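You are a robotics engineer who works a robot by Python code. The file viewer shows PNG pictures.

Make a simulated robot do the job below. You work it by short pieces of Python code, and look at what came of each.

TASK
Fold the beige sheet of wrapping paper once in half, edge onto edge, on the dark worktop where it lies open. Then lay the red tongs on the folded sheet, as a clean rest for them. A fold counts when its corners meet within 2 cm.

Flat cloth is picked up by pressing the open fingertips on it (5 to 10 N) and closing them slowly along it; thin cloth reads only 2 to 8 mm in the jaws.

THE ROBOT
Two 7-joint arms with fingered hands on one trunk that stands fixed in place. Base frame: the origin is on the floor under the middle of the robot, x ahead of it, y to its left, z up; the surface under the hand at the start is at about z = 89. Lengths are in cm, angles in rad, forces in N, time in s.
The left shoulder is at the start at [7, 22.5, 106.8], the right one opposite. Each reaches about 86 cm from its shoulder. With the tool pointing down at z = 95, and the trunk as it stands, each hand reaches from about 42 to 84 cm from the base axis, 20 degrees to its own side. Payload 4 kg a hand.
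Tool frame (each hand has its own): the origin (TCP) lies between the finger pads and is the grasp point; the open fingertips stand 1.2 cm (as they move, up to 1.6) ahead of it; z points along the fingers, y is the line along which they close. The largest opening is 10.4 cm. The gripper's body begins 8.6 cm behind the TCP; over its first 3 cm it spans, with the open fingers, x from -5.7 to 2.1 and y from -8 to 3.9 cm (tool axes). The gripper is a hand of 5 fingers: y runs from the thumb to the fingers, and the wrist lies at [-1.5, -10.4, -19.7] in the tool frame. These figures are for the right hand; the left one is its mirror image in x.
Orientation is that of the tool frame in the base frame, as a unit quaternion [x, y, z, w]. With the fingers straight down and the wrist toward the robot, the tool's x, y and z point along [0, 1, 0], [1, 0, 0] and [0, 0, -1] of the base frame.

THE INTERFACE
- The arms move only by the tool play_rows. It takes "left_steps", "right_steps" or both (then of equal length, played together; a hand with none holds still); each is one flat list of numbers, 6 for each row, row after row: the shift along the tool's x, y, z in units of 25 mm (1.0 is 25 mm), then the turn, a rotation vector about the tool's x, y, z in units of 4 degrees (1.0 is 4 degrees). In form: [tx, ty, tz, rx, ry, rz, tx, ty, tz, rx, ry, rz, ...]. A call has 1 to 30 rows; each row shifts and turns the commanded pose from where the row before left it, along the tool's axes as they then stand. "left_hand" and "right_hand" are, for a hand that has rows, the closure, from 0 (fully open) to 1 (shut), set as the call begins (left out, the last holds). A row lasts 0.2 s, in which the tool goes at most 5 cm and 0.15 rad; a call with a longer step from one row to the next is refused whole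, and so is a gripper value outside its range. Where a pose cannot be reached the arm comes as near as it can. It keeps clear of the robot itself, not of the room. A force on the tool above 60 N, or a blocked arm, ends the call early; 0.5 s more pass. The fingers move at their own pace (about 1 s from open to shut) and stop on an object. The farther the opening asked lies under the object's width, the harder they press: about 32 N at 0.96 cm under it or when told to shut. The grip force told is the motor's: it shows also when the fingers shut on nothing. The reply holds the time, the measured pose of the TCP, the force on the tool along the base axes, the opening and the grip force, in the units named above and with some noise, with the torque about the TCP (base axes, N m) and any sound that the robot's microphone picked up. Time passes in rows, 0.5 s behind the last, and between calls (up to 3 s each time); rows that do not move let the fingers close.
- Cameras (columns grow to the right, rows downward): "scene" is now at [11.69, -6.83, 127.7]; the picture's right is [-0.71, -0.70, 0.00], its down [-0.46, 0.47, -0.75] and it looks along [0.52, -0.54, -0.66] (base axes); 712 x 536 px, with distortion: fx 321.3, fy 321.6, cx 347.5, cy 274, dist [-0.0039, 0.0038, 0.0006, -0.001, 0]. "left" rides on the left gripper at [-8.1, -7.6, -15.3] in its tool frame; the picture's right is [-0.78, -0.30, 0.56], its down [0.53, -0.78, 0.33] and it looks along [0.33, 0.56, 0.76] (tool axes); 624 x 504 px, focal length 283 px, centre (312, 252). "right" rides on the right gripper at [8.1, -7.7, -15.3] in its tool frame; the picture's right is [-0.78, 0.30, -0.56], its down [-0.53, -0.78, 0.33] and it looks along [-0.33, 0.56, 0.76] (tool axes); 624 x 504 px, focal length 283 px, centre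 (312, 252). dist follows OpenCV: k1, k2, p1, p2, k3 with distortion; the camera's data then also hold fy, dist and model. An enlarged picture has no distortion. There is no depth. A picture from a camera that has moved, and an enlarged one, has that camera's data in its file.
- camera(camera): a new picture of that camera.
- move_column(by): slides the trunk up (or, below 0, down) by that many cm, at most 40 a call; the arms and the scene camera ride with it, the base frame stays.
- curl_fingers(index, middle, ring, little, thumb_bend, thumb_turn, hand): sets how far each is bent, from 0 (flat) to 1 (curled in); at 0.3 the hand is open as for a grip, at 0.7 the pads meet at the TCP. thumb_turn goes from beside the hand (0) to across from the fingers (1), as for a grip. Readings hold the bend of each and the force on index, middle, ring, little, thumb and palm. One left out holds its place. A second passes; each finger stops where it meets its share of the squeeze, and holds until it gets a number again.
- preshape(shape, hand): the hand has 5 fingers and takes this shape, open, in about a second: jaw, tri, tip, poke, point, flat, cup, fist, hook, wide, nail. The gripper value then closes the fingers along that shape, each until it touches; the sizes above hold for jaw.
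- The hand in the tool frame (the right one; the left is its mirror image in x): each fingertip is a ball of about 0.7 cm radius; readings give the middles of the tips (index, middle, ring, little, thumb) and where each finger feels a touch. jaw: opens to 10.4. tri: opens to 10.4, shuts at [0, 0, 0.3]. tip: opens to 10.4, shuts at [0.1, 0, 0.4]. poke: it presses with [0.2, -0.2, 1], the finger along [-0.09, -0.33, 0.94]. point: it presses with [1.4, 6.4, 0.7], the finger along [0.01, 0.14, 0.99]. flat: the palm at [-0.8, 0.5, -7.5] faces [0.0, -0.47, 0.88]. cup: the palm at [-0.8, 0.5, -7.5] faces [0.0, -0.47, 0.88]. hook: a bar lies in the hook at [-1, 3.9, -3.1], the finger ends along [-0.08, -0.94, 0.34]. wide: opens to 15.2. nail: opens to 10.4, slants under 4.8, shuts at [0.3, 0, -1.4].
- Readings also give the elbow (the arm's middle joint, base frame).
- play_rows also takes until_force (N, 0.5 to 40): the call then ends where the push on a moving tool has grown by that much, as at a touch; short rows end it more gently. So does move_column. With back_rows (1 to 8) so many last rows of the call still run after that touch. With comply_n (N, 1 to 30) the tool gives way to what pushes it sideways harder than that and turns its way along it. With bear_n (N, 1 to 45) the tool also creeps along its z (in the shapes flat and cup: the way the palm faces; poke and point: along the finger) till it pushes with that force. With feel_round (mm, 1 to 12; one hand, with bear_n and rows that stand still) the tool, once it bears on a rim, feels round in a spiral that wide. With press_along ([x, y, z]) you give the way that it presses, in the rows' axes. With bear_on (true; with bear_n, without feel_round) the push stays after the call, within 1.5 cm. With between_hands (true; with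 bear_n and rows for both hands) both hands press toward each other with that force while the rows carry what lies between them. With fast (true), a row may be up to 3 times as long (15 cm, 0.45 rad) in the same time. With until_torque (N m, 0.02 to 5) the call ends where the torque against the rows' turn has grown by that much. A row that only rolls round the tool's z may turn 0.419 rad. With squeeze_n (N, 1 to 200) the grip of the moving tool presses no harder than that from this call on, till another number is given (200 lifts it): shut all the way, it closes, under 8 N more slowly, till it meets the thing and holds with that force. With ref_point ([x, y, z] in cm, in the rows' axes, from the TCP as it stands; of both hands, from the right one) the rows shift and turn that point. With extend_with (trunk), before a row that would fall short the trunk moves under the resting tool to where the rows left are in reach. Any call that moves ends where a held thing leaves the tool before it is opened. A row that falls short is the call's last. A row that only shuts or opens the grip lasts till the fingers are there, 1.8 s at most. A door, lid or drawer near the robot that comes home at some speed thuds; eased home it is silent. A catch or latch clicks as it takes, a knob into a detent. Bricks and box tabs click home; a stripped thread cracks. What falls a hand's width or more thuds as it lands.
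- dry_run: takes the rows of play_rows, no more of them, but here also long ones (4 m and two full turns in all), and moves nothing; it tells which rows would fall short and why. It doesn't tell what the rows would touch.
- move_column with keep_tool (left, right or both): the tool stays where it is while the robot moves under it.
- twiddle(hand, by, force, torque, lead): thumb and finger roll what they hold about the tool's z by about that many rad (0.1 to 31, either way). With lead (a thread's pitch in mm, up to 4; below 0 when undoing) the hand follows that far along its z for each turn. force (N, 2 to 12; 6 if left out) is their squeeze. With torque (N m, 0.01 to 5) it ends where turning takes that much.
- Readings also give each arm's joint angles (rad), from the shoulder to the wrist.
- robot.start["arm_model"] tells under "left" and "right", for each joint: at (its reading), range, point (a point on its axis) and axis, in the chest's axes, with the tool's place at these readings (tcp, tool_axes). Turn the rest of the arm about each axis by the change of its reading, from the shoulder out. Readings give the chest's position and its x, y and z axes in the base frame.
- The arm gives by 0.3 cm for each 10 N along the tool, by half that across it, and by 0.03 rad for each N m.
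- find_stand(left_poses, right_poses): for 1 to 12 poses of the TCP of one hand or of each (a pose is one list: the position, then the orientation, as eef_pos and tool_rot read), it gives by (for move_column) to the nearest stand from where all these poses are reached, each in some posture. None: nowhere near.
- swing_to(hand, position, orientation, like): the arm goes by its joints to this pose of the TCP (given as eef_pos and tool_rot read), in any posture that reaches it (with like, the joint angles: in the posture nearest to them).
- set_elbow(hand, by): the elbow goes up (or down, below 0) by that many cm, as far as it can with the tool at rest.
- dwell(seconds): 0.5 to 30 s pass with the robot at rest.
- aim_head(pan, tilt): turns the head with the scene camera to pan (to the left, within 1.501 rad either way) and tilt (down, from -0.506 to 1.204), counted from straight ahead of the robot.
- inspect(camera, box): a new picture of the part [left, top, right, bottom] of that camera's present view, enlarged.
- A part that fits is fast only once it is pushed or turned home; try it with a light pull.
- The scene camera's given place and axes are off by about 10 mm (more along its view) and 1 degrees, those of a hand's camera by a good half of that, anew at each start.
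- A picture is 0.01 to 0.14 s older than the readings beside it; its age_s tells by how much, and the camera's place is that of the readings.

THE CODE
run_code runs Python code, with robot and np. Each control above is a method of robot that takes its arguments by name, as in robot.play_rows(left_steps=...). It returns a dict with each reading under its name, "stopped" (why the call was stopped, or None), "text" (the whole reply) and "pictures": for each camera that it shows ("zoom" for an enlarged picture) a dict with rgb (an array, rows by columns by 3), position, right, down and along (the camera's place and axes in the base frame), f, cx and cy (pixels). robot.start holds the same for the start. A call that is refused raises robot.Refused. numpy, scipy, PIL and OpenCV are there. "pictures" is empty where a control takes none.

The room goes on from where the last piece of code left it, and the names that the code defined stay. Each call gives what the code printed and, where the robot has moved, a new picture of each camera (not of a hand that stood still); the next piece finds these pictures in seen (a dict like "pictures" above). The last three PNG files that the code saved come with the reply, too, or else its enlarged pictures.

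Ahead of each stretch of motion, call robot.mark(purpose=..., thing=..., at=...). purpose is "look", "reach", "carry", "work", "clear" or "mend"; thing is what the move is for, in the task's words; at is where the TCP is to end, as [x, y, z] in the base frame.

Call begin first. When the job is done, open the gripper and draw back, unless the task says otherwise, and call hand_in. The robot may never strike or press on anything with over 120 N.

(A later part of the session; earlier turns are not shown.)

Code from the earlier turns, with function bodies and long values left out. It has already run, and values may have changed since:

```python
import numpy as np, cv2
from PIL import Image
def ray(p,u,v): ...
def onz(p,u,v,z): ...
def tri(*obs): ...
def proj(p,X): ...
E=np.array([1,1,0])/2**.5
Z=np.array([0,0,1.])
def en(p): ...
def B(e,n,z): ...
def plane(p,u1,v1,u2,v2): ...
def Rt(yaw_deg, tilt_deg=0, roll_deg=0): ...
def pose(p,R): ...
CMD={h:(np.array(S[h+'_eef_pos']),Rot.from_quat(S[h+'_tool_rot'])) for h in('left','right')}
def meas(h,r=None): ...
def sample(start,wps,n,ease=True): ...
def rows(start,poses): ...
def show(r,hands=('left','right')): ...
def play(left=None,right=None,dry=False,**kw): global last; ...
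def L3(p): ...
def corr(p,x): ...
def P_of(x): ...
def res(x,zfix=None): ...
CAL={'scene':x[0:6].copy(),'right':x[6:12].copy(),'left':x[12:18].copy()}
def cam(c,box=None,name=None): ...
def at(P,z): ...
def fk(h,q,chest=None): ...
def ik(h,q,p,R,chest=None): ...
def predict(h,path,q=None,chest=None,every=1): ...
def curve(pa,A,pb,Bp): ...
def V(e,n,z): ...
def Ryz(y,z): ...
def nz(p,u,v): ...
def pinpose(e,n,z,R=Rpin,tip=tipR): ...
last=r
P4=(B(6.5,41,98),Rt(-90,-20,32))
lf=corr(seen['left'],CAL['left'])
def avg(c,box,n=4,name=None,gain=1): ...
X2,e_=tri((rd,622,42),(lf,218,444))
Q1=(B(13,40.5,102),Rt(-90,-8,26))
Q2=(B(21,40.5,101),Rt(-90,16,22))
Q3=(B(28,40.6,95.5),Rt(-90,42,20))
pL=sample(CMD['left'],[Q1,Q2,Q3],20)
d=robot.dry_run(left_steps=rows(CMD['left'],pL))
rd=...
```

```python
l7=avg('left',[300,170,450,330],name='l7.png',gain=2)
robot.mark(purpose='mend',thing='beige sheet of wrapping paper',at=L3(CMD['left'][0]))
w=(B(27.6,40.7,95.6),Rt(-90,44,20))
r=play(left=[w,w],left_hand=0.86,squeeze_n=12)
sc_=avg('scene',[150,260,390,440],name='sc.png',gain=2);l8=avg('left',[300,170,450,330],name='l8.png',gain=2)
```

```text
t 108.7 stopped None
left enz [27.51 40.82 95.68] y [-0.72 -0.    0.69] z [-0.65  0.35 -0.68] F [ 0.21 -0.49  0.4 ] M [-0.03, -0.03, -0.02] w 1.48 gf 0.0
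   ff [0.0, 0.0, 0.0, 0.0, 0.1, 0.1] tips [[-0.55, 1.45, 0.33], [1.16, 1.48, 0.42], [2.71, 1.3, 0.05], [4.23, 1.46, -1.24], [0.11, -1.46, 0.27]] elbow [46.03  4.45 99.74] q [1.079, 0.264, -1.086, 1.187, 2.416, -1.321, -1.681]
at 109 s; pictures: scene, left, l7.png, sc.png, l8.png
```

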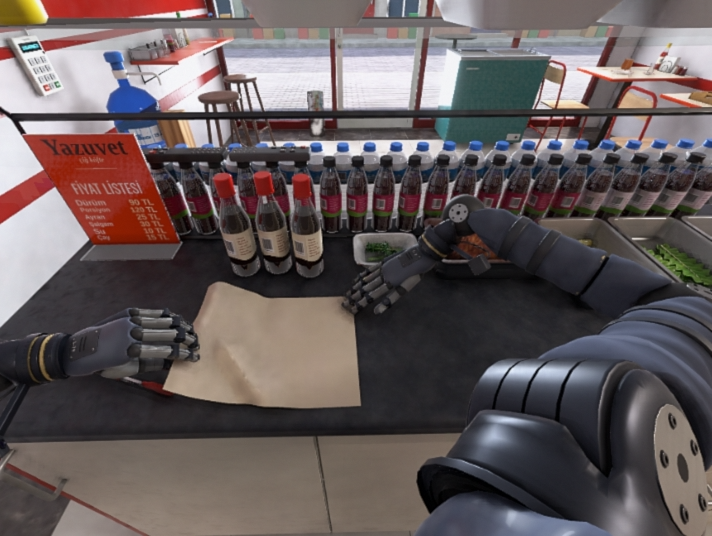

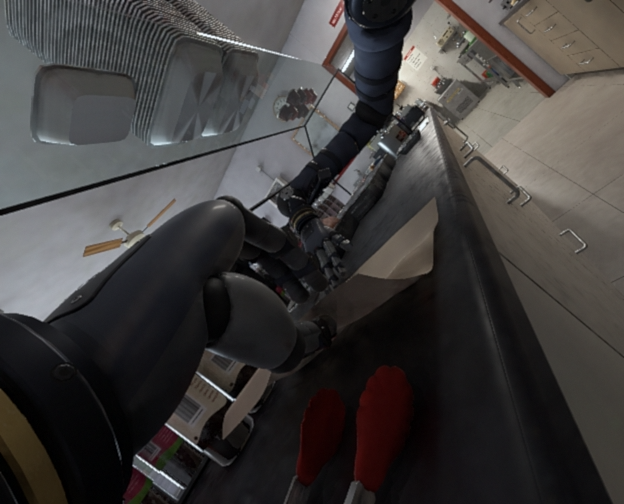

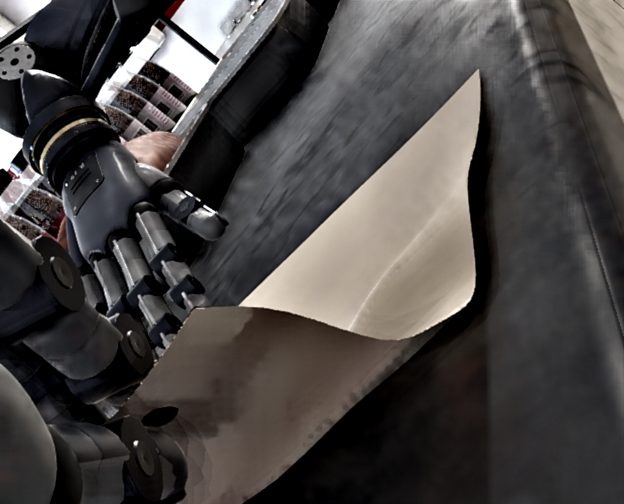

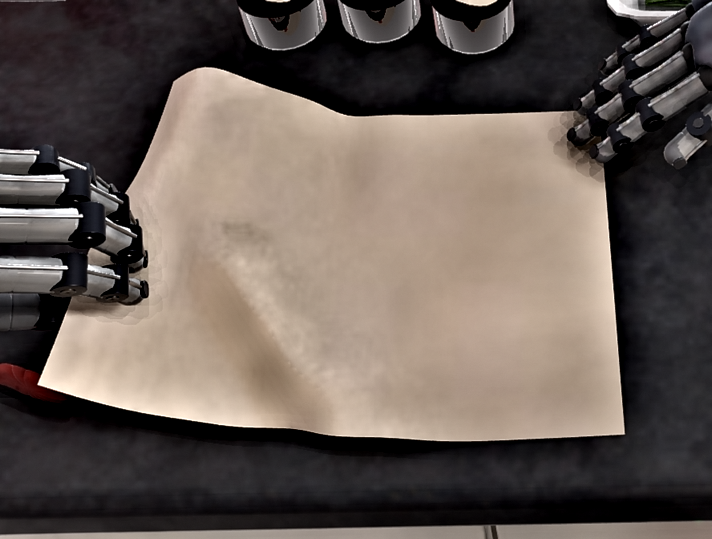

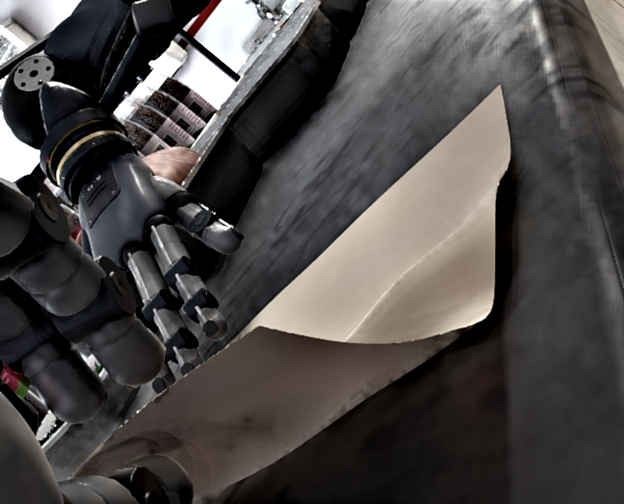

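```python
lf=corr(seen['left'],CAL['left']);pl,Rl_=meas('left')
for k,uv,z in[('NR',(624,434),89.3),('right edge',(605,170),89.3),('far edge',(560,112),89.3),('far kink',(348,115),89.3),('ridge foot',(335,433),89.4),('hump',(295,429),90),('ridge mid',(270,340),90.5),('ridge end',(222,255),91)]:
    print(k,en(onz(sc_,*uv,z)))
X,e_=tri((sc_,38,385),(l8,260,326));print('NL',en(X),e_,Rl_.inv().apply(X-pl))
X,e_=tri((sc_,174,81),(lf,222,439));print('FL',en(X),e_,Rl_.inv().apply(X-pl))
X,e_=tri((sc_,624,434),(l8,499,85));print('NR',en(X),e_)
rd=avg('right',[170,0,480,220],name='rd.png',gain=2)
```

```text
NR [ 1.76 36.24 89.3 ]
right edge [ 2.21 54.06 89.3 ]
far edge [ 5.17 59.43 89.3 ]
far kink [19.89 59.45 89.3 ]
ridge foot [16.59 36.51 89.4 ]
hump [18.5  36.46 90.  ]
ridge mid [20.78 41.26 90.5 ]
ridge end [24.68 46.54 91.  ]
NL [29.03 35.87 95.88] [0.07, 0.07] [-4.23 -0.95 -2.83]
FL [30.59 58.83 93.45] [0.08, 0.08] [17.07 -3.77  5.74]
NR [ 1.77 36.28 89.32] [0.05, 0.05]
at 109 s; pictures: rd.png
```

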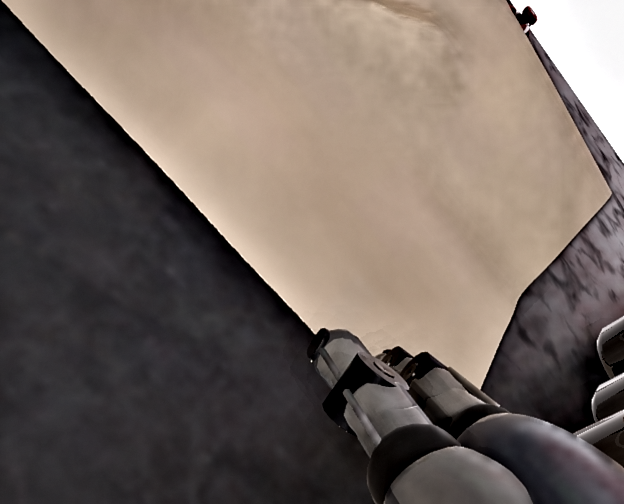

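```python
tipR=np.array([-1.1,10.6,-2.0])
CMD['right']=meas('right')
for yw,tl_ in[(108,18),(108,10),(115,14)]:
    Rf=Rt(yw,tl_)
    pR=sample(CMD['right'],[pinpose(4.5,55,92,Rt(103,2),tipR),pinpose(13,42,93,Rf,tipR),pinpose(15,39.6,90.6,Rf,tipR)],14)
    print(yw,tl_);predict('right',pR,every=7)
    print(robot.dry_run(right_steps=rows(CMD['right'],pR))['text'][:300])
```

```text
108 18
0 elbow [-37.83  37.96 105.84] wrist [-17.08  60.99 107.74] q [-0.8   1.19  0.84  1.87  1.89 -1.28 -1.05] err 0.000
7 elbow [-38.34  35.34 103.03] wrist [-13.48  53.82 105.3 ] q [-0.78  1.08  0.73  2.13  1.96 -1.12 -1.02] err 0.000
13 elbow [-37.82  36.12 102.8 ] wrist [ -9.12  47.86 100.95] q [-0.74  1.11  0.45  2.28  1.82 -0.83 -0.95] err 0.000
every row is in reach
right fingertips at the last pose, as now bent (base frame): [[36.0, -17.4, 90.0], [38.6, -17.4, 89.7], [40.1, -19.3, 89.8], [41.0, -22.4, 90.4], [31.5, -20.0, 91.0]]
108 10
0 elbow [-37.83  37.96 105.84] wrist [-17.09  61.01 107.71] q [-0.8   1.19  0.84  1.87  1.89 -1.28 -1.06] err 0.000
7 elbow [-38.21  36.68 104.64] wrist [-12.14  53.33 107.44] q [-0.8   1.14  0.78  2.17  1.89 -1.14 -0.91] err 0.000
13 elbow [-37.35  38.93 106.38] wrist [ -7.51  47.34 104.4 ] q [-0.8   1.24  0.54  2.34  1.72 -0.85 -0.73] err 0.000
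every row is in reach
right fingertips at the last pose, as now bent (base frame): [[36.0, -17.4, 90.2], [38.6, -17.4, 89.7], [40.1, -19.3, 90.0], [41.1, -22.3, 90.9], [31.6, -19.8, 91.8]]
115 14
0 elbow [-37.84  37.94 105.83] wrist [-17.1   60.99 107.7 ] q [-0.8   1.19  0.84  1.87  1.89 -1.28 -1.05] err 0.000
7 elbow [-37.54  38.08 105.19] wrist [-11.94  55.63 106.37] q [-0.76  1.19  0.7   2.08  2.01 -1.15 -1.07] err 0.000
13 elbow [-36.36  40.54 107.04] wrist [ -7.22  50.41 102.7 ] q [-0.72  1.3   0.42  2.22  1.95 -0.85 -1.03] err 0.000
every row is in reach
right fingertips at the last pose, as now bent (base frame): [[36.1, -17.7, 90.2], [38.6, -17.4, 89.8], [40.3, -19.1, 89.9], [41.6, -22.0, 90.7], [31.9, -20.8, 91.5]]
at 109 s; pictures: scene
```

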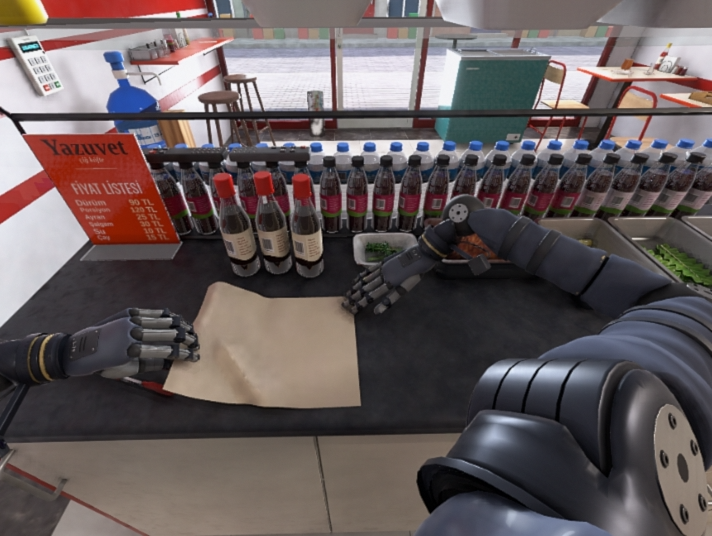

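```python
robot.mark(purpose='work',thing='beige sheet of wrapping paper',at=L3(CMD['left'][0]))
r=play(left=[CMD['left']],left_hand=0.99,squeeze_n=3)
Rf=Rt(112,17)
CMD['right']=meas('right')
p0=CMD['right'][0]
pR=sample(CMD['right'],[(p0+[0,0,2.0],CMD['right'][1]),pinpose(12.5,43,93,Rf,tipR),pinpose(14.9,39.7,90.5,Rf,tipR)],14)
predict('right',pR,every=7)
robot.mark(purpose='reach',thing='beige sheet of wrapping paper',at=L3(pR[-1][0]))
r=play(right=pR)
p,R=meas('right');print([en(p+R.apply(t)) for t in last['right_fingertips']])
sc_=avg('scene',[150,260,390,440],name='sc.png',gain=1.5)
```

```text
t 110.3 stopped None
left enz [27.49 40.79 95.7 ] y [-0.72 -0.    0.69] z [-0.65  0.35 -0.68] F [0.57 0.   0.4 ] M [0.04, -0.01, -0.03] w 0.0 gf 3.2
   ff [0.0, 0.0, 0.0, 0.0, 0.0, 0.0] tips [[-0.62, 0.37, 0.42], [1.2, 0.33, 0.62], [2.78, -0.03, 0.04], [4.17, 0.2, -1.14], [0.03, -1.0, 0.45]] elbow [46.1   4.46 99.86] q [1.079, 0.265, -1.086, 1.189, 2.416, -1.321, -1.679]
0 elbow [-37.82  38.07 105.93] wrist [-17.3  61.3 108. ] q [-0.8   1.2   0.84  1.86  1.89 -1.29 -1.06] err 0.000
7 elbow [-37.86  36.91 103.97] wrist [-13.46  56.08 105.3 ] q [-0.75  1.14  0.7   2.05  2.02 -1.15 -1.1 ] err 0.000
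13 elbow [-37.18  38.28 104.49] wrist [ -8.41  49.55 101.29] q [-0.71  1.19  0.42  2.23  1.91 -0.85 -1.03] err 0.000
t 114.0 stopped None
right enz [ 5.56 42.26 84.83] y [ 0.89 -0.36  0.28] z [ 0.25 -0.11 -0.96] F [ 0.42 -0.    0.3 ] M [0.01, -0.04, -0.03] w 0.0 gf 0.1
   ff [0.0, 0.0, 0.1, 0.0, 0.0, 0.0] tips [[1.26, 9.59, -2.49], [-1.13, 10.59, -1.95], [-3.33, 9.65, -2.31], [-5.42, 7.57, -3.55], [4.11, 5.63, -4.68]] elbow [-36.81  38.99 104.48] q [-0.714, 1.208, 0.407, 2.236, 1.897, -0.841, -1.007]
[array([13.01, 37.93, 89.87]), array([14.94, 39.73, 89.61]), array([14.83, 42.14, 89.68]), array([13.44, 44.96, 90.29]), array([ 7.86, 36.95, 90.91])]
at 114 s; pictures: scene, right, left, sc.png
```

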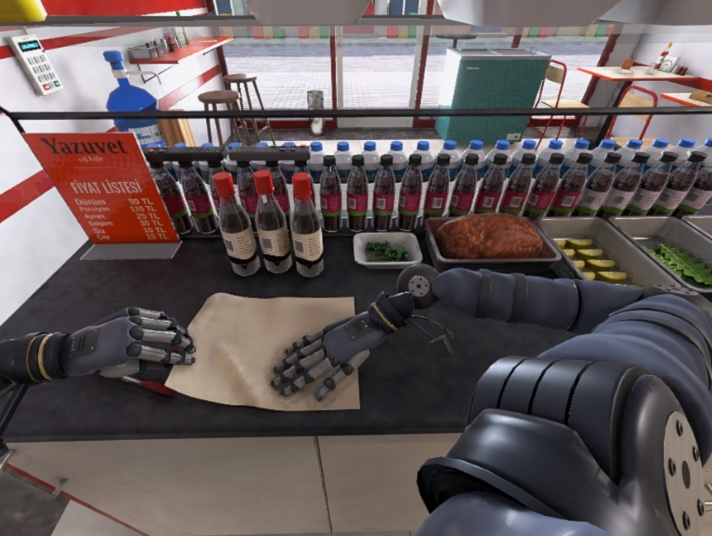

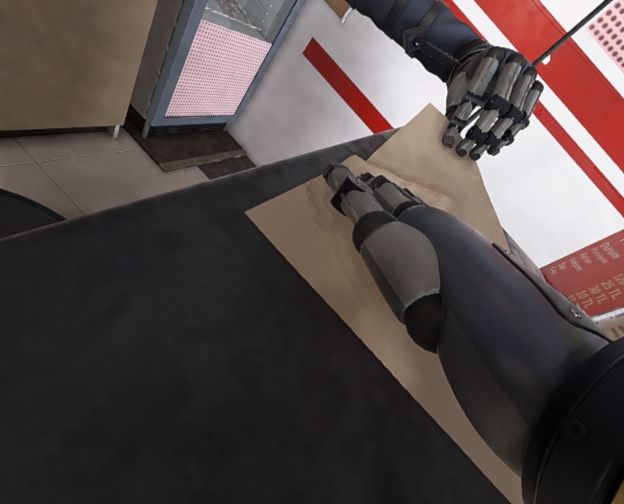

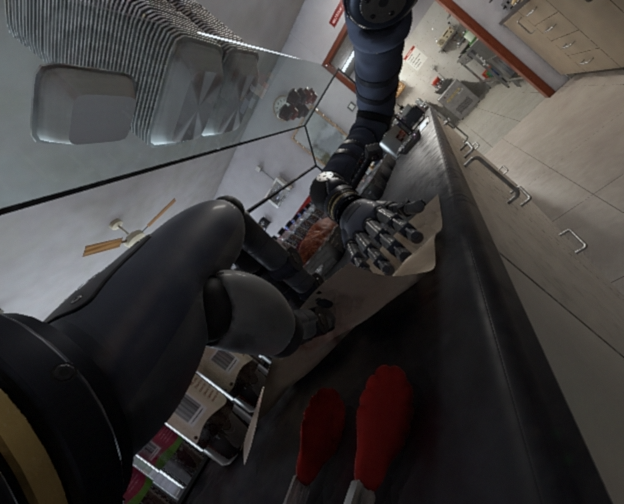

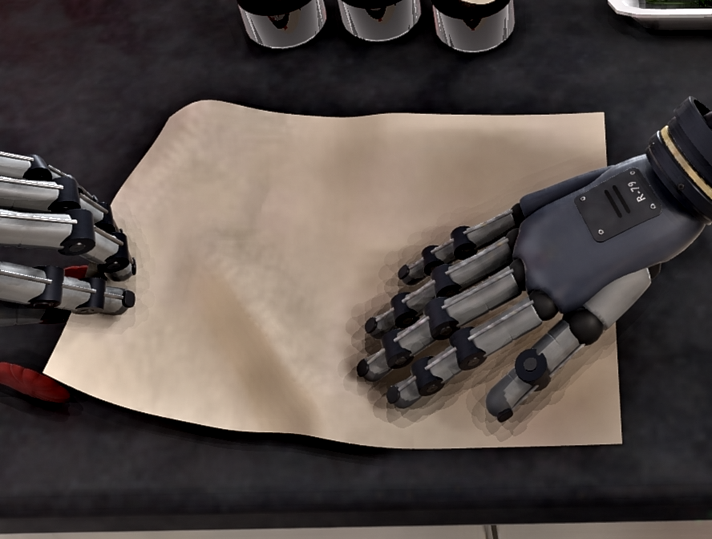

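```python
CMD['right']=meas('right')
dn=L3(CMD['right'][1].inv().apply(-Z))
robot.mark(purpose='work',thing='beige sheet of wrapping paper',at=L3(CMD['right'][0]))
r=play(right=[CMD['right']]*5,bear_n=7,bear_on=True,press_along=dn)
p,R=meas('right');print([en(p+R.apply(t)) for t in last['right_fingertips']])
sc_=avg('scene',[150,260,390,440],name='sc.png',gain=1.5);l8=avg('left',[300,170,450,330],name='l8.png',gain=1.5);rf=cam('right',None,'rd.png')
```

```text
t 115.7 stopped None
right enz [ 5.56 42.18 84.59] y [ 0.89 -0.36  0.29] z [ 0.27 -0.11 -0.96] F [0.85 0.28 4.7 ] M [0.4, -0.21, 0.0] w 9.57 gf 0.1
   ff [0.0, 0.2, 0.1, 0.1, 0.0, 0.0] tips [[1.21, 9.81, -2.52], [-1.07, 10.85, -2.19], [-3.17, 9.8, -2.58], [-5.42, 7.57, -3.55], [4.11, 5.63, -4.68]] elbow [-37.46  38.35 103.85] q [-0.705, 1.192, 0.38, 2.222, 1.908, -0.833, -1.042]
[array([13.14, 37.85, 89.89]), array([15.  , 39.56, 89.86]), array([14.75, 41.93, 89.92]), array([13.35, 44.92, 90.18]), array([ 7.76, 36.9 , 90.74])]
at 117 s; pictures: scene, right, sc.png, l8.png, rd.png
```

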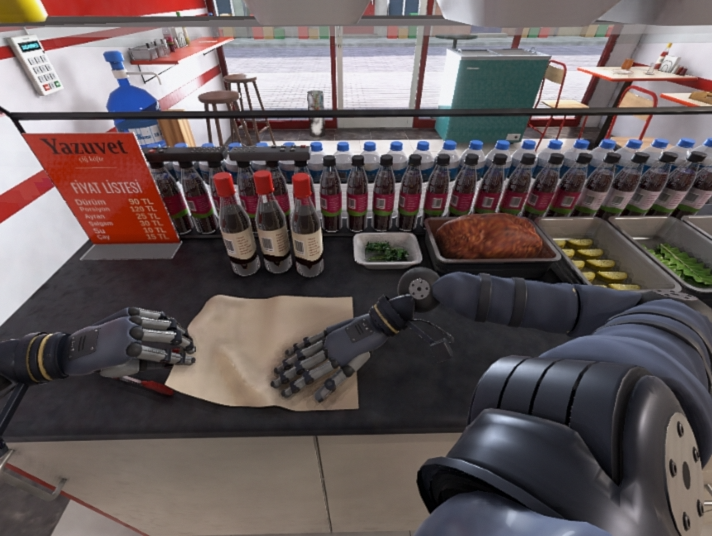

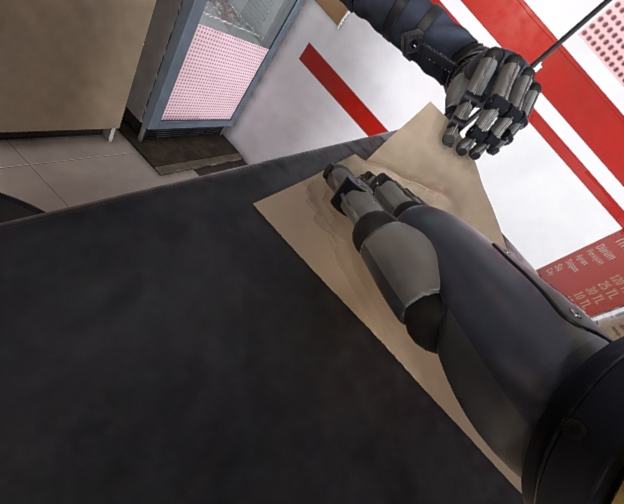

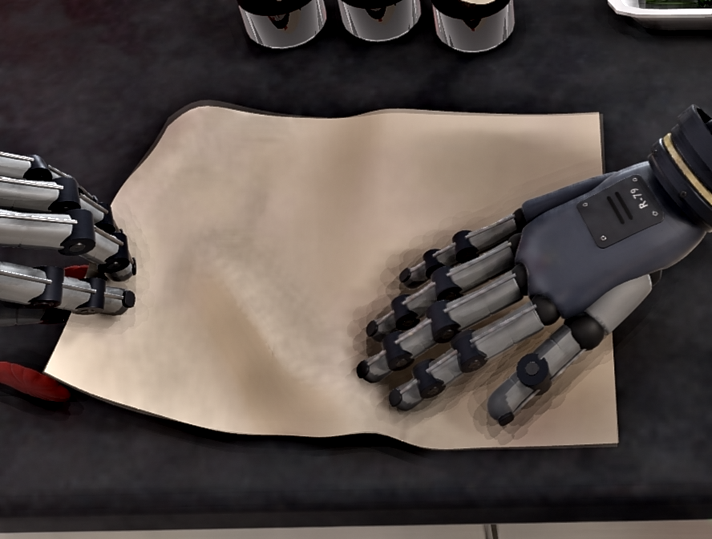

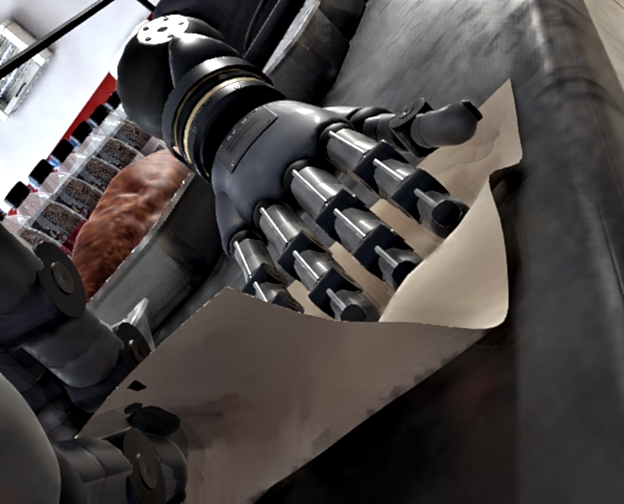

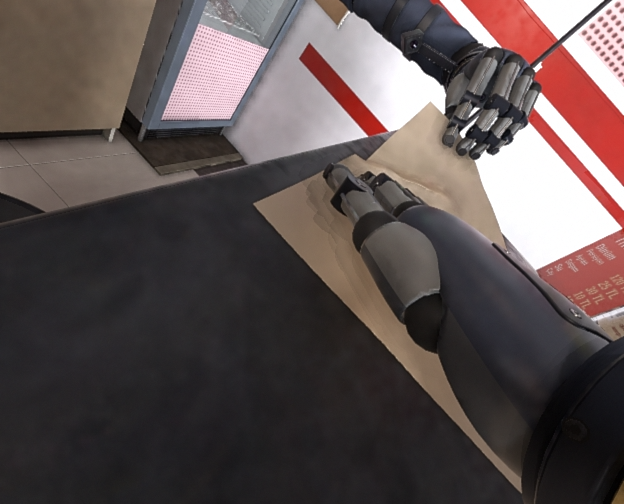

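```python
NR=onz(sc_,617,443,89.3);FR=onz(sc_,600,113,89.3);print(en(NR),en(FR),en(onz(rf,253,203,89.3)))
pl,Rl_=meas('left');X,e_=tri((sc_,45,371),(l8,226,286));print('NL',en(X),e_,Rl_.inv().apply(X-pl))
def arc(deg,r_=12.6,ec=17.1,n=40.6): return B(ec+r_*np.cos(np.radians(deg)),n,89.3+r_*np.sin(np.radians(deg)))
W=[(arc(55),Rt(-91,28,20)),(arc(80),Rt(-92,8,20)),(arc(105),Rt(-92,-14,20))]
pL=sample(CMD['left'],W,16)
predict('left',pL,every=5)
d=robot.dry_run(left_steps=rows(CMD['left'],pL));print(d['text'][:200])
if 'every row' in d['text']:
    robot.mark(purpose='work',thing='beige sheet of wrapping paper',at=L3(W[-1][0]))
    r=play(left=pL);show(r,['right'])
    sc_=avg('scene',[200,250,420,430],name='sc.png',gain=1.5);rd=cam('right',None,'rd.png')
```

```text
[ 2.18 35.69 89.3 ] [ 2.44 59.1  89.3 ] [ 1.7  35.74 89.3 ]
NL [28.44 36.02 96.65] [0.06, 0.06] [-4.03 -0.03 -2.94]
0 elbow [ 46.5    4.49 100.22] wrist [ 47.84  35.37 103.18] q [ 1.1   0.27 -1.09  1.22  2.4  -1.31 -1.65] err 0.000
5 elbow [ 47.97   6.13 106.26] wrist [ 41.01  35.6  113.16] q [ 1.3   0.27 -1.21  1.44  2.22 -1.18 -1.42] err 0.000
10 elbow [ 45.88  10.55 114.67] wrist [ 28.57  35.66 120.54] q [ 1.58  0.14 -1.38  1.59  1.96 -1.12 -1.11] err 0.000
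15 elbow [ 41.78  13.91 119.86] wrist [ 19.55  35.45 122.48] q [ 1.74 -0.02 -1.49  1.61  1.82 -1.14 -0.91] err 0.000
every row is in reach
left fingertips at the last pose, as now bent (base frame): [[38.2, -18.7, 100.9], [39.3, -20.1, 101.4], [40.1, -21.1, 102.4], [40.3, -22.1, 104.0], [39.5, -18.3, 101.4]]
t 120.5 stopped None
left enz [ 13.77  40.69 101.61] y [-0.97 -0.03 -0.24] z [ 0.22  0.35 -0.91] F [0.14 0.57 0.2 ] M [-0.03, -0.03, 0.0] w 0.0 gf 2.8
   ff [0.0, 0.1, 0.1, 0.0, 0.1, 0.0] tips [[-0.6, 0.28, 0.39], [1.2, 0.23, 0.52], [2.78, -0.03, 0.04], [4.17, 0.2, -1.14], [0.08, -1.03, 0.34]] elbow [ 41.85  14.04 119.45] q [1.717, -0.026, -1.475, 1.616, 1.796, -1.15, -0.908]
t 120.5 stopped None
right enz [ 5.69 42.28 84.83] y [ 0.88 -0.36  0.31] z [ 0.28 -0.12 -0.95] F [-1.77 -0.78  7.6 ] M [0.73, -0.41, 0.09] w 9.57 gf 0.2
   ff [0.1, 0.0, 0.0, 0.1, 0.0, 0.0] tips [[1.06, 9.65, -2.35], [-0.94, 10.58, -1.76], [-3.14, 9.76, -2.4], [-5.42, 7.57, -3.55], [4.11, 5.63, -4.68]] elbow [-37.08  38.08 104.63] q [-0.696, 1.18, 0.37, 2.213, 1.92, -0.833, -1.07]
at 121 s; pictures: scene, right, left, sc.png, rd.png
```

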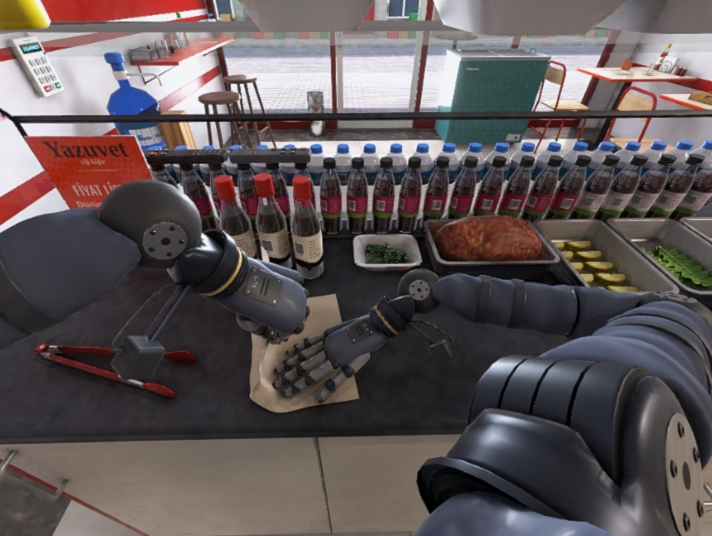

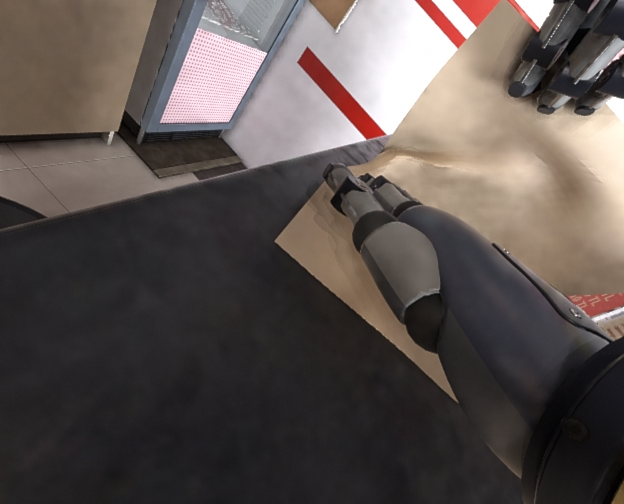

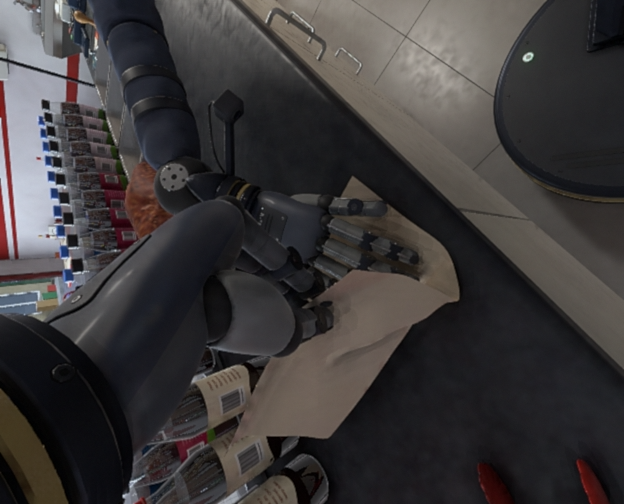

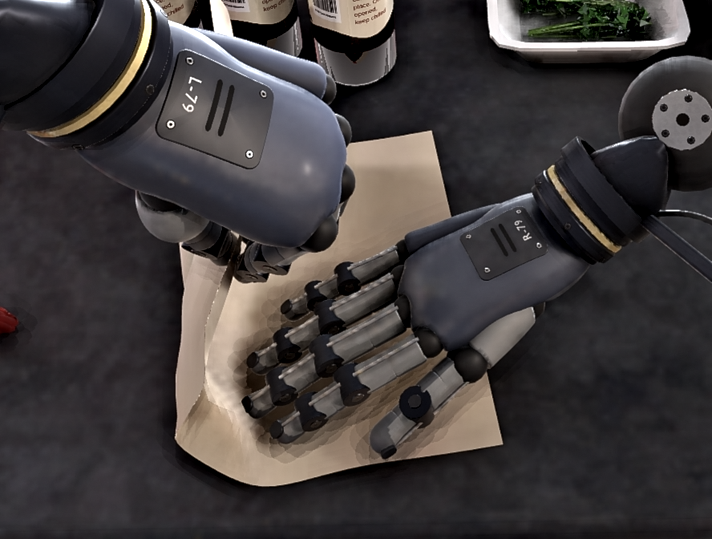

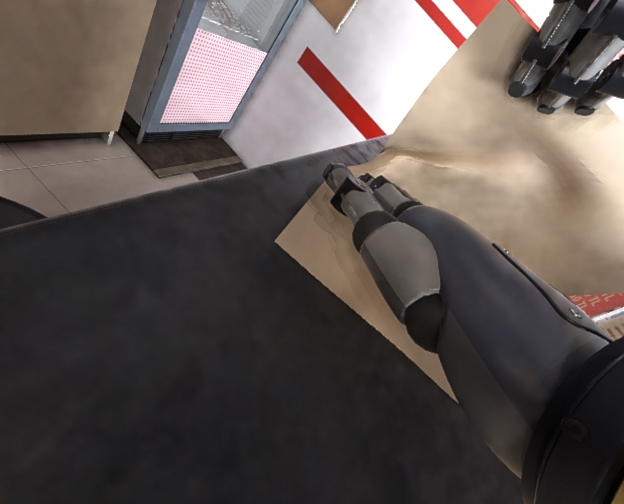

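```python
lf=corr(seen['left'],CAL['left']);pl,Rl_=meas('left')
print('NR',en(tri((sc_,503,445),(lf,353,176))[0]),'FR',en(onz(sc_,431,131,89.3)))
for k,(a_,b_) in {'k3':((262,486),(447,248)),'k2':((176,438),(459,299)),'NL?':((232,272),(352,269))}.items():
    X,e_=tri((sc_,*a_),(lf,*b_));print(k,en(X),e_,Rl_.inv().apply(X-pl))
print('far nose',en(onz(lf,330,438,89.5)),en(onz(lf,330,438,91)),'notch',en(onz(lf,412,325,90)),en(onz(lf,412,325,92)))
for t in(24,26,28):
    o,d=ray(lf,234,440);X=o+t*d;print('FL ray',en(X),proj(sc_,X))
p,R=meas('right');print([en(p+R.apply(t)) for t in last['right_fingertips']])
l9=avg('left',[290,200,480,400],name='l9.png',gain=2);r9=avg('right',[300,0,624,300],name='r9.png',gain=2);s9=avg('scene',[235,320,335,420],name='s9.png',gain=2)
```

```text
NR [ 1.89 37.57 89.23] FR [ 5.98 60.74 89.3 ]
k3 [14.17 35.51 89.29] [0.06, 0.06] [-9.    2.77  9.49]
k2 [18.14 36.63 92.15] [0.06, 0.06] [-7.46 -1.81  8.13]
NL? [ 13.87  37.29 102.8 ] [1.1, 1.1] [-2.79 -0.26 -2.25]
far nose [22.85 61.81 89.5 ] [22.62 59.84 91.  ] notch [17.66 42.42 90.  ] [17.75 41.28 92.  ]
FL ray [ 17.8   50.11 105.65] [183.59  53.68]
FL ray [ 17.72  51.94 104.86] [195.45  42.55]
FL ray [ 17.64  53.78 104.07] [206.45  32.22]
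[array([13.13, 38.11, 90.02]), array([14.87, 39.56, 89.74]), array([14.8 , 41.97, 90.09]), array([13.41, 45.  , 90.51]), array([ 7.77, 37.01, 91.02])]
at 121 s; pictures: l9.png, r9.png, s9.png
```

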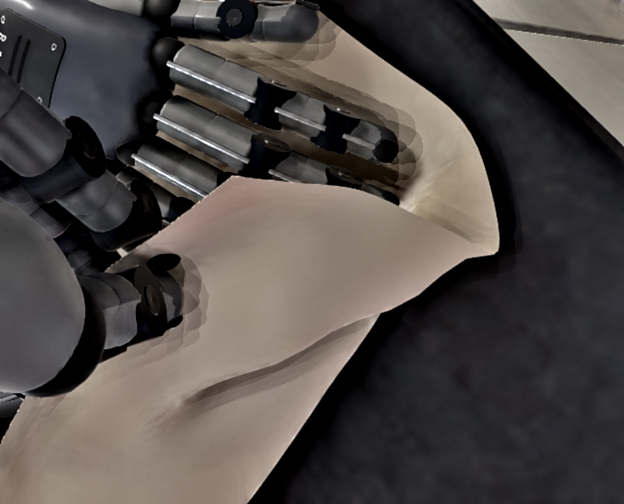

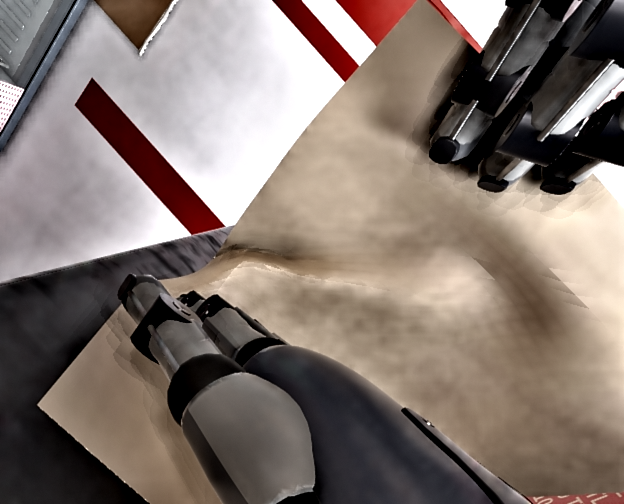

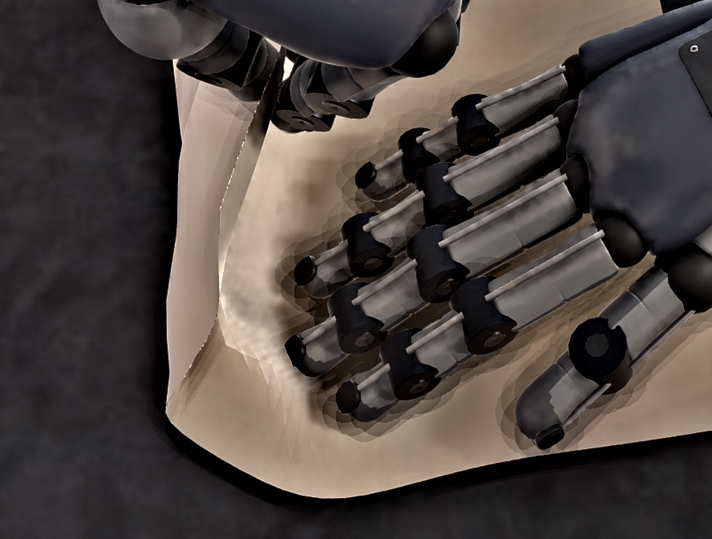

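```python
CMD['right']=meas('right');p0,R0_=CMD['right']
Rf=Rt(102,20)
pR=sample(CMD['right'],[(p0+[0,0,1.5]-0.5*E,R0_),pinpose(15,53,92,Rf,tipR)],12)
predict('right',pR,every=4)
d=robot.dry_run(right_steps=rows(CMD['right'],pR));print(d['text'][:200])
if 'every row' in d['text']:
    robot.mark(purpose='reach',thing='beige sheet of wrapping paper',at=L3(pR[-1][0]))
    r=play(right=pR)
    p,R=meas('right');print([en(p+R.apply(t)) for t in last['right_fingertips']])
    sc_=avg('scene',[200,250,420,430],name='sc.png',gain=1.5);lf=cam('left',None,'lf.png')
```

```text
0 elbow [-37.26  37.94 104.45] wrist [ -8.71  49.72 101.07] q [-0.71  1.18  0.4   2.22  1.93 -0.85 -1.06] err 0.000
4 elbow [-37.51  37.36 104.17] wrist [ -9.73  51.07 101.95] q [-0.72  1.15  0.48  2.19  1.96 -0.91 -1.08] err 0.000
8 elbow [-36.48  39.06 104.44] wrist [-10.33  55.58 101.68] q [-0.62  1.2   0.42  2.03  2.04 -0.89 -1.12] err 0.000
11 elbow [-35.33  40.88 105.07] wrist [-10.19  58.77 101.45] q [-0.49  1.25  0.3   1.91  2.11 -0.86 -1.15] err 0.000
every row is in reach
right fingertips at the last pose, as now bent (base frame): [[45.7, -26.5, 91.4], [48.0, -26.8, 91.1], [49.4, -28.7, 91.5], [50.0, -32.0, 91.9], [40.8, -28.6, 92.4]]
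t 123.5 stopped None
right enz [ 5.55 53.73 86.18] y [ 0.93 -0.19  0.31] z [ 0.3  -0.07 -0.95] F [-0.78  0.21  0.4 ] M [0.0, -0.02, 0.02] w 9.57 gf 0.1
   ff [0.0, 0.0, 0.0, 0.0, 0.0, 0.1] tips [[1.06, 9.65, -2.35], [-1.14, 10.58, -1.96], [-3.14, 9.76, -2.4], [-5.42, 7.57, -3.55], [4.11, 5.63, -4.68]] elbow [-35.56  41.3  105.41] q [-0.508, 1.265, 0.316, 1.929, 2.073, -0.853, -1.1]
[array([13.6 , 50.98, 91.41]), array([15.03, 52.92, 91.33]), array([14.55, 55.07, 91.49]), array([12.63, 57.8 , 91.9 ]), array([ 8.53, 48.92, 92.39])]
at 124 s; pictures: scene, right, sc.png, lf.png
```

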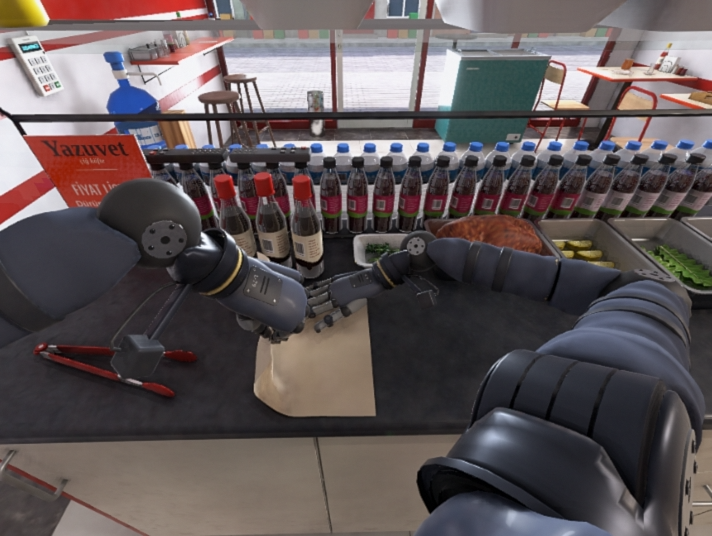

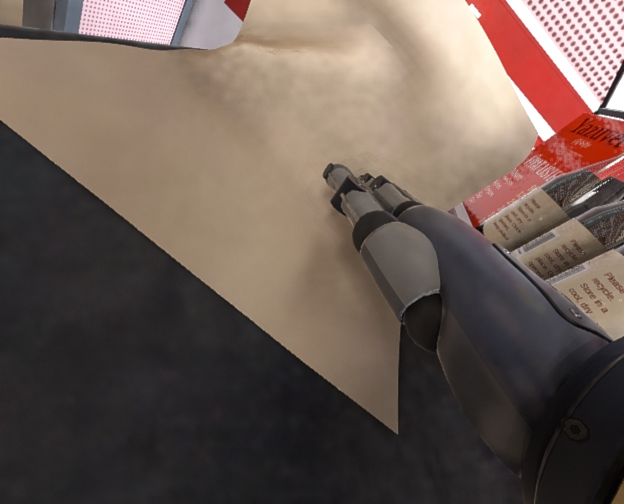

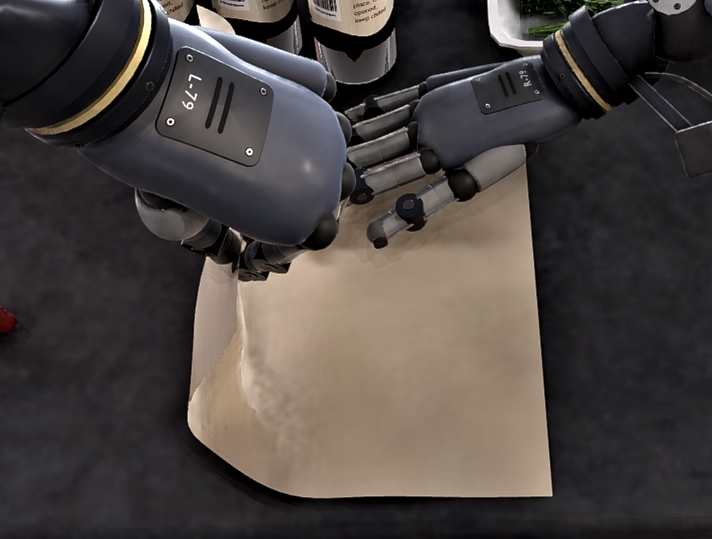

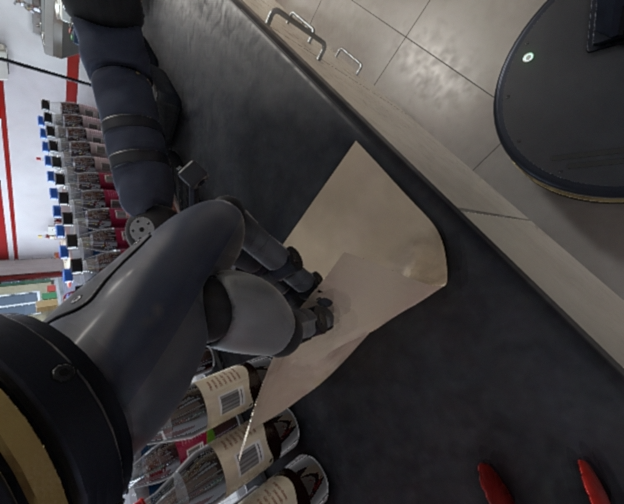

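```python
rf=corr(seen['right'],CAL['right']);pl,Rl_=meas('left')
NR=tri((sc_,552,496),(lf,356,141))[0];FR=onz(rf,398,434,89.3)
print('NR',en(NR),'FR',en(FR),en(onz(sc_,526,150,89.3)),en(onz(rf,0,121,89.3)),np.linalg.norm(FR-NR))
X,e_=tri((rf,537,137),(lf,238,465));print('FL',en(X),e_)
X,e_=tri((sc_,238,283),(lf,343,252));print('NL',en(X),e_,Rl_.inv().apply(X-pl))
X,e_=tri((sc_,188,420),(lf,447,284));print('k2',en(X),e_)
X,e_=tri((sc_,290,494),(lf,432,225));print('k3',en(X),e_)
print('far edge',en(onz(rf,401,325,89.3)))
l9=avg('left',[210,230,470,490],name='l9.png',gain=2);r9=avg('right',[400,0,624,260],name='r9.png',gain=2)
```

```text
NR [-0.39 34.75 89.25] FR [-0.55 57.91 89.3 ] [-0.54 58.65 89.3 ] [-0.7  39.18 89.3 ] 23.159379540561282
FL [ 19.5   58.59 102.04] [0.17, 0.17]
NL [ 13.28  36.34 103.5 ] [0.95, 0.95] [-3.37  0.15 -3.43]
k2 [16.94 35.71 94.92] [0.37, 0.37]
k3 [12.35 34.44 90.89] [0.05, 0.05]
far edge [ 6.12 57.97 89.3 ]
at 124 s; pictures: l9.png, r9.png
```

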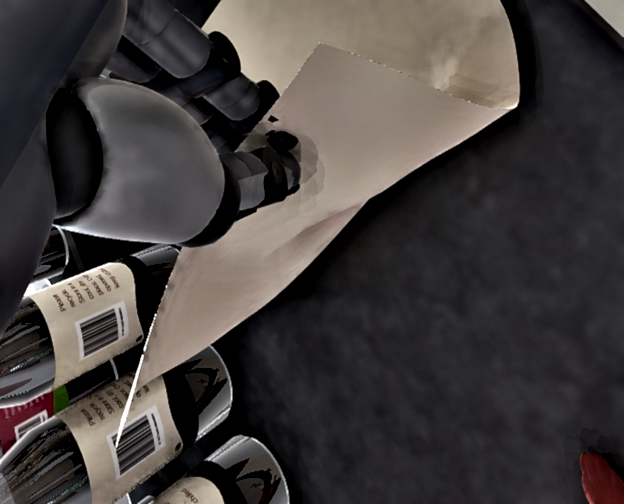

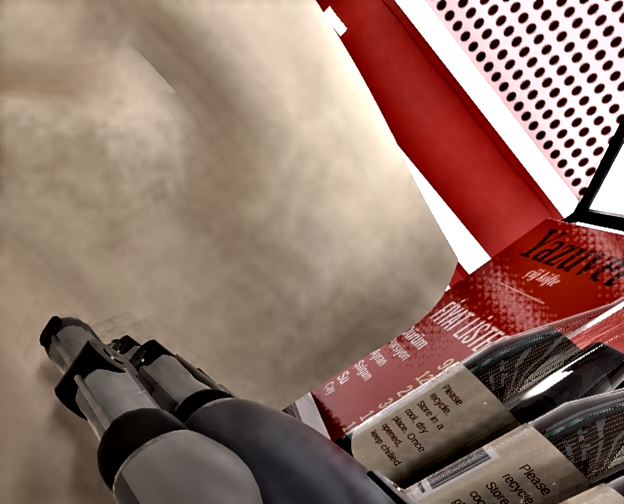

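```python
CMD['right']=meas('right')
Rf=Rt(102,24)
pR=sample(CMD['right'],[pinpose(13.2,52.3,90.9,Rf,tipR)],4)
predict('right',pR,every=4)
robot.mark(purpose='work',thing='beige sheet of wrapping paper',at=L3(pinpose(17.2,54,89.8,Rf,tipR)[0]))
r=play(right=pR)
CMD['right']=meas('right');dn=L3(CMD['right'][1].inv().apply(-Z))
if not r['stopped']:
    r=play(right=[CMD['right']]*6,bear_n=8,bear_on=True,press_along=dn)
p,R=meas('right');print([en(p+R.apply(t)) for t in last['right_fingertips']])
```

```text
0 elbow [-35.63  40.76 104.79] wrist [-10.38  58.46 101.09] q [-0.51  1.24  0.31  1.92  2.08 -0.86 -1.13] err 0.000
3 elbow [-36.18  38.28 101.87] wrist [-12.57  58.19  98.53] q [-0.54  1.12  0.36  1.89  2.12 -0.91 -1.25] err 0.000
t 125.0 stopped None
right enz [ 4.36 53.25 84.74] y [ 0.9  -0.19  0.4 ] z [ 0.39 -0.08 -0.92] F [ 0.57  0.71 -0.1 ] M [-0.01, 0.01, -0.01] w 9.57 gf 0.1
   ff [0.1, 0.0, 0.0, 0.0, 0.1, 0.1] tips [[1.06, 9.65, -2.35], [-1.14, 10.58, -1.96], [-3.14, 9.76, -2.4], [-5.42, 7.57, -3.55], [4.11, 5.63, -4.68]] elbow [-36.39  38.34 102.28] q [-0.55, 1.131, 0.365, 1.895, 2.122, -0.901, -1.25]
t 126.8 stopped None
right enz [ 4.48 53.22 83.36] y [ 0.89 -0.19  0.41] z [ 0.41 -0.08 -0.91] F [0.28 0.57 4.2 ] M [0.3, -0.21, 0.0] w 0.0 gf 0.1
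   ff [0.0, 0.0, 0.1, 0.0, 0.1, 0.0] tips [[1.17, 9.71, -2.59], [-1.15, 10.77, -2.22], [-3.34, 9.83, -2.49], [-5.42, 7.57, -3.55], [4.11, 5.63, -4.68]] elbow [-35.86  38.16 101.05] q [-0.51, 1.101, 0.309, 1.862, 2.126, -0.906, -1.302]
[array([11.82, 50.42, 89.73]), array([13.39, 52.46, 89.85]), array([12.9 , 54.8 , 89.72]), array([10.89, 57.35, 89.77]), array([ 6.73, 48.49, 89.92])]
at 127 s; pictures: scene, right
```

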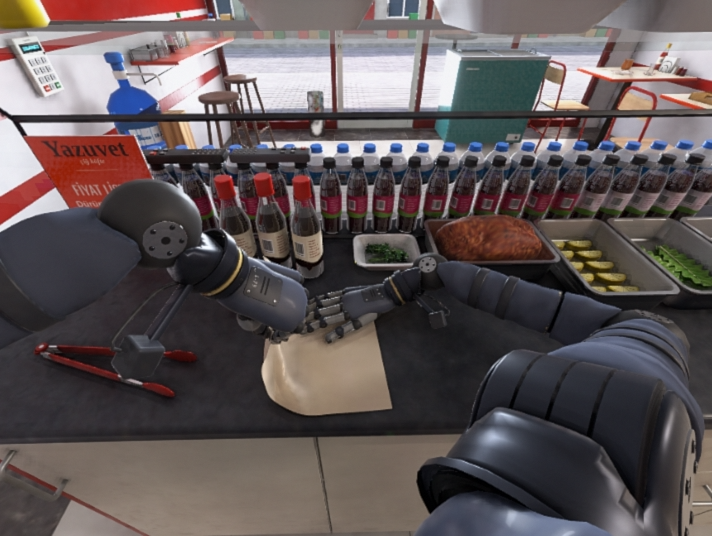

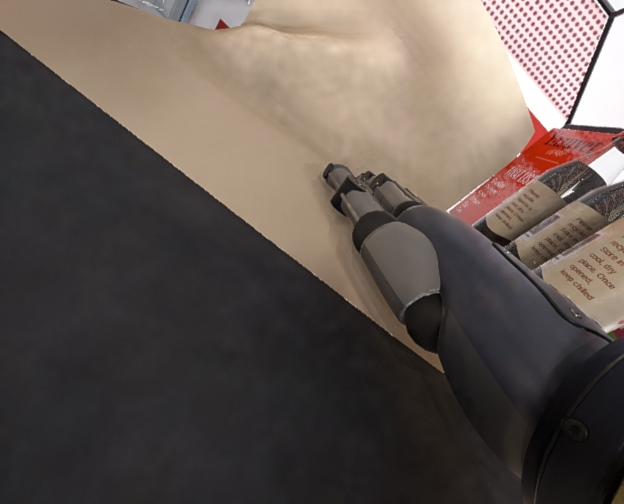

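```python
sc_=avg('scene',[200,250,420,430],name='sc.png',gain=1.5);lf=cam('left',None,'lf.png');rf=cam('right',None,'rf.png')
r=robot.dwell(seconds=0.5);last=r;show(r,['right'])
```

```text
t 127.7 stopped None
right enz [ 4.5  53.25 83.32] y [ 0.88 -0.19  0.43] z [ 0.42 -0.08 -0.9 ] F [-1.63  1.77  7.9 ] M [0.59, -0.39, -0.06] w 0.0 gf 0.0
   ff [0.1, 0.0, 0.0, 0.1, 0.0, 0.0] tips [[1.22, 9.73, -2.46], [-1.2, 10.74, -2.1], [-3.3, 9.89, -2.43], [-5.42, 7.57, -3.55], [4.11, 5.63, -4.68]] elbow [-35.89  38.01 100.81] q [-0.504, 1.091, 0.307, 1.857, 2.131, -0.909, -1.312]
at 128 s; pictures: scene, right, sc.png, lf.png, rf.png
```

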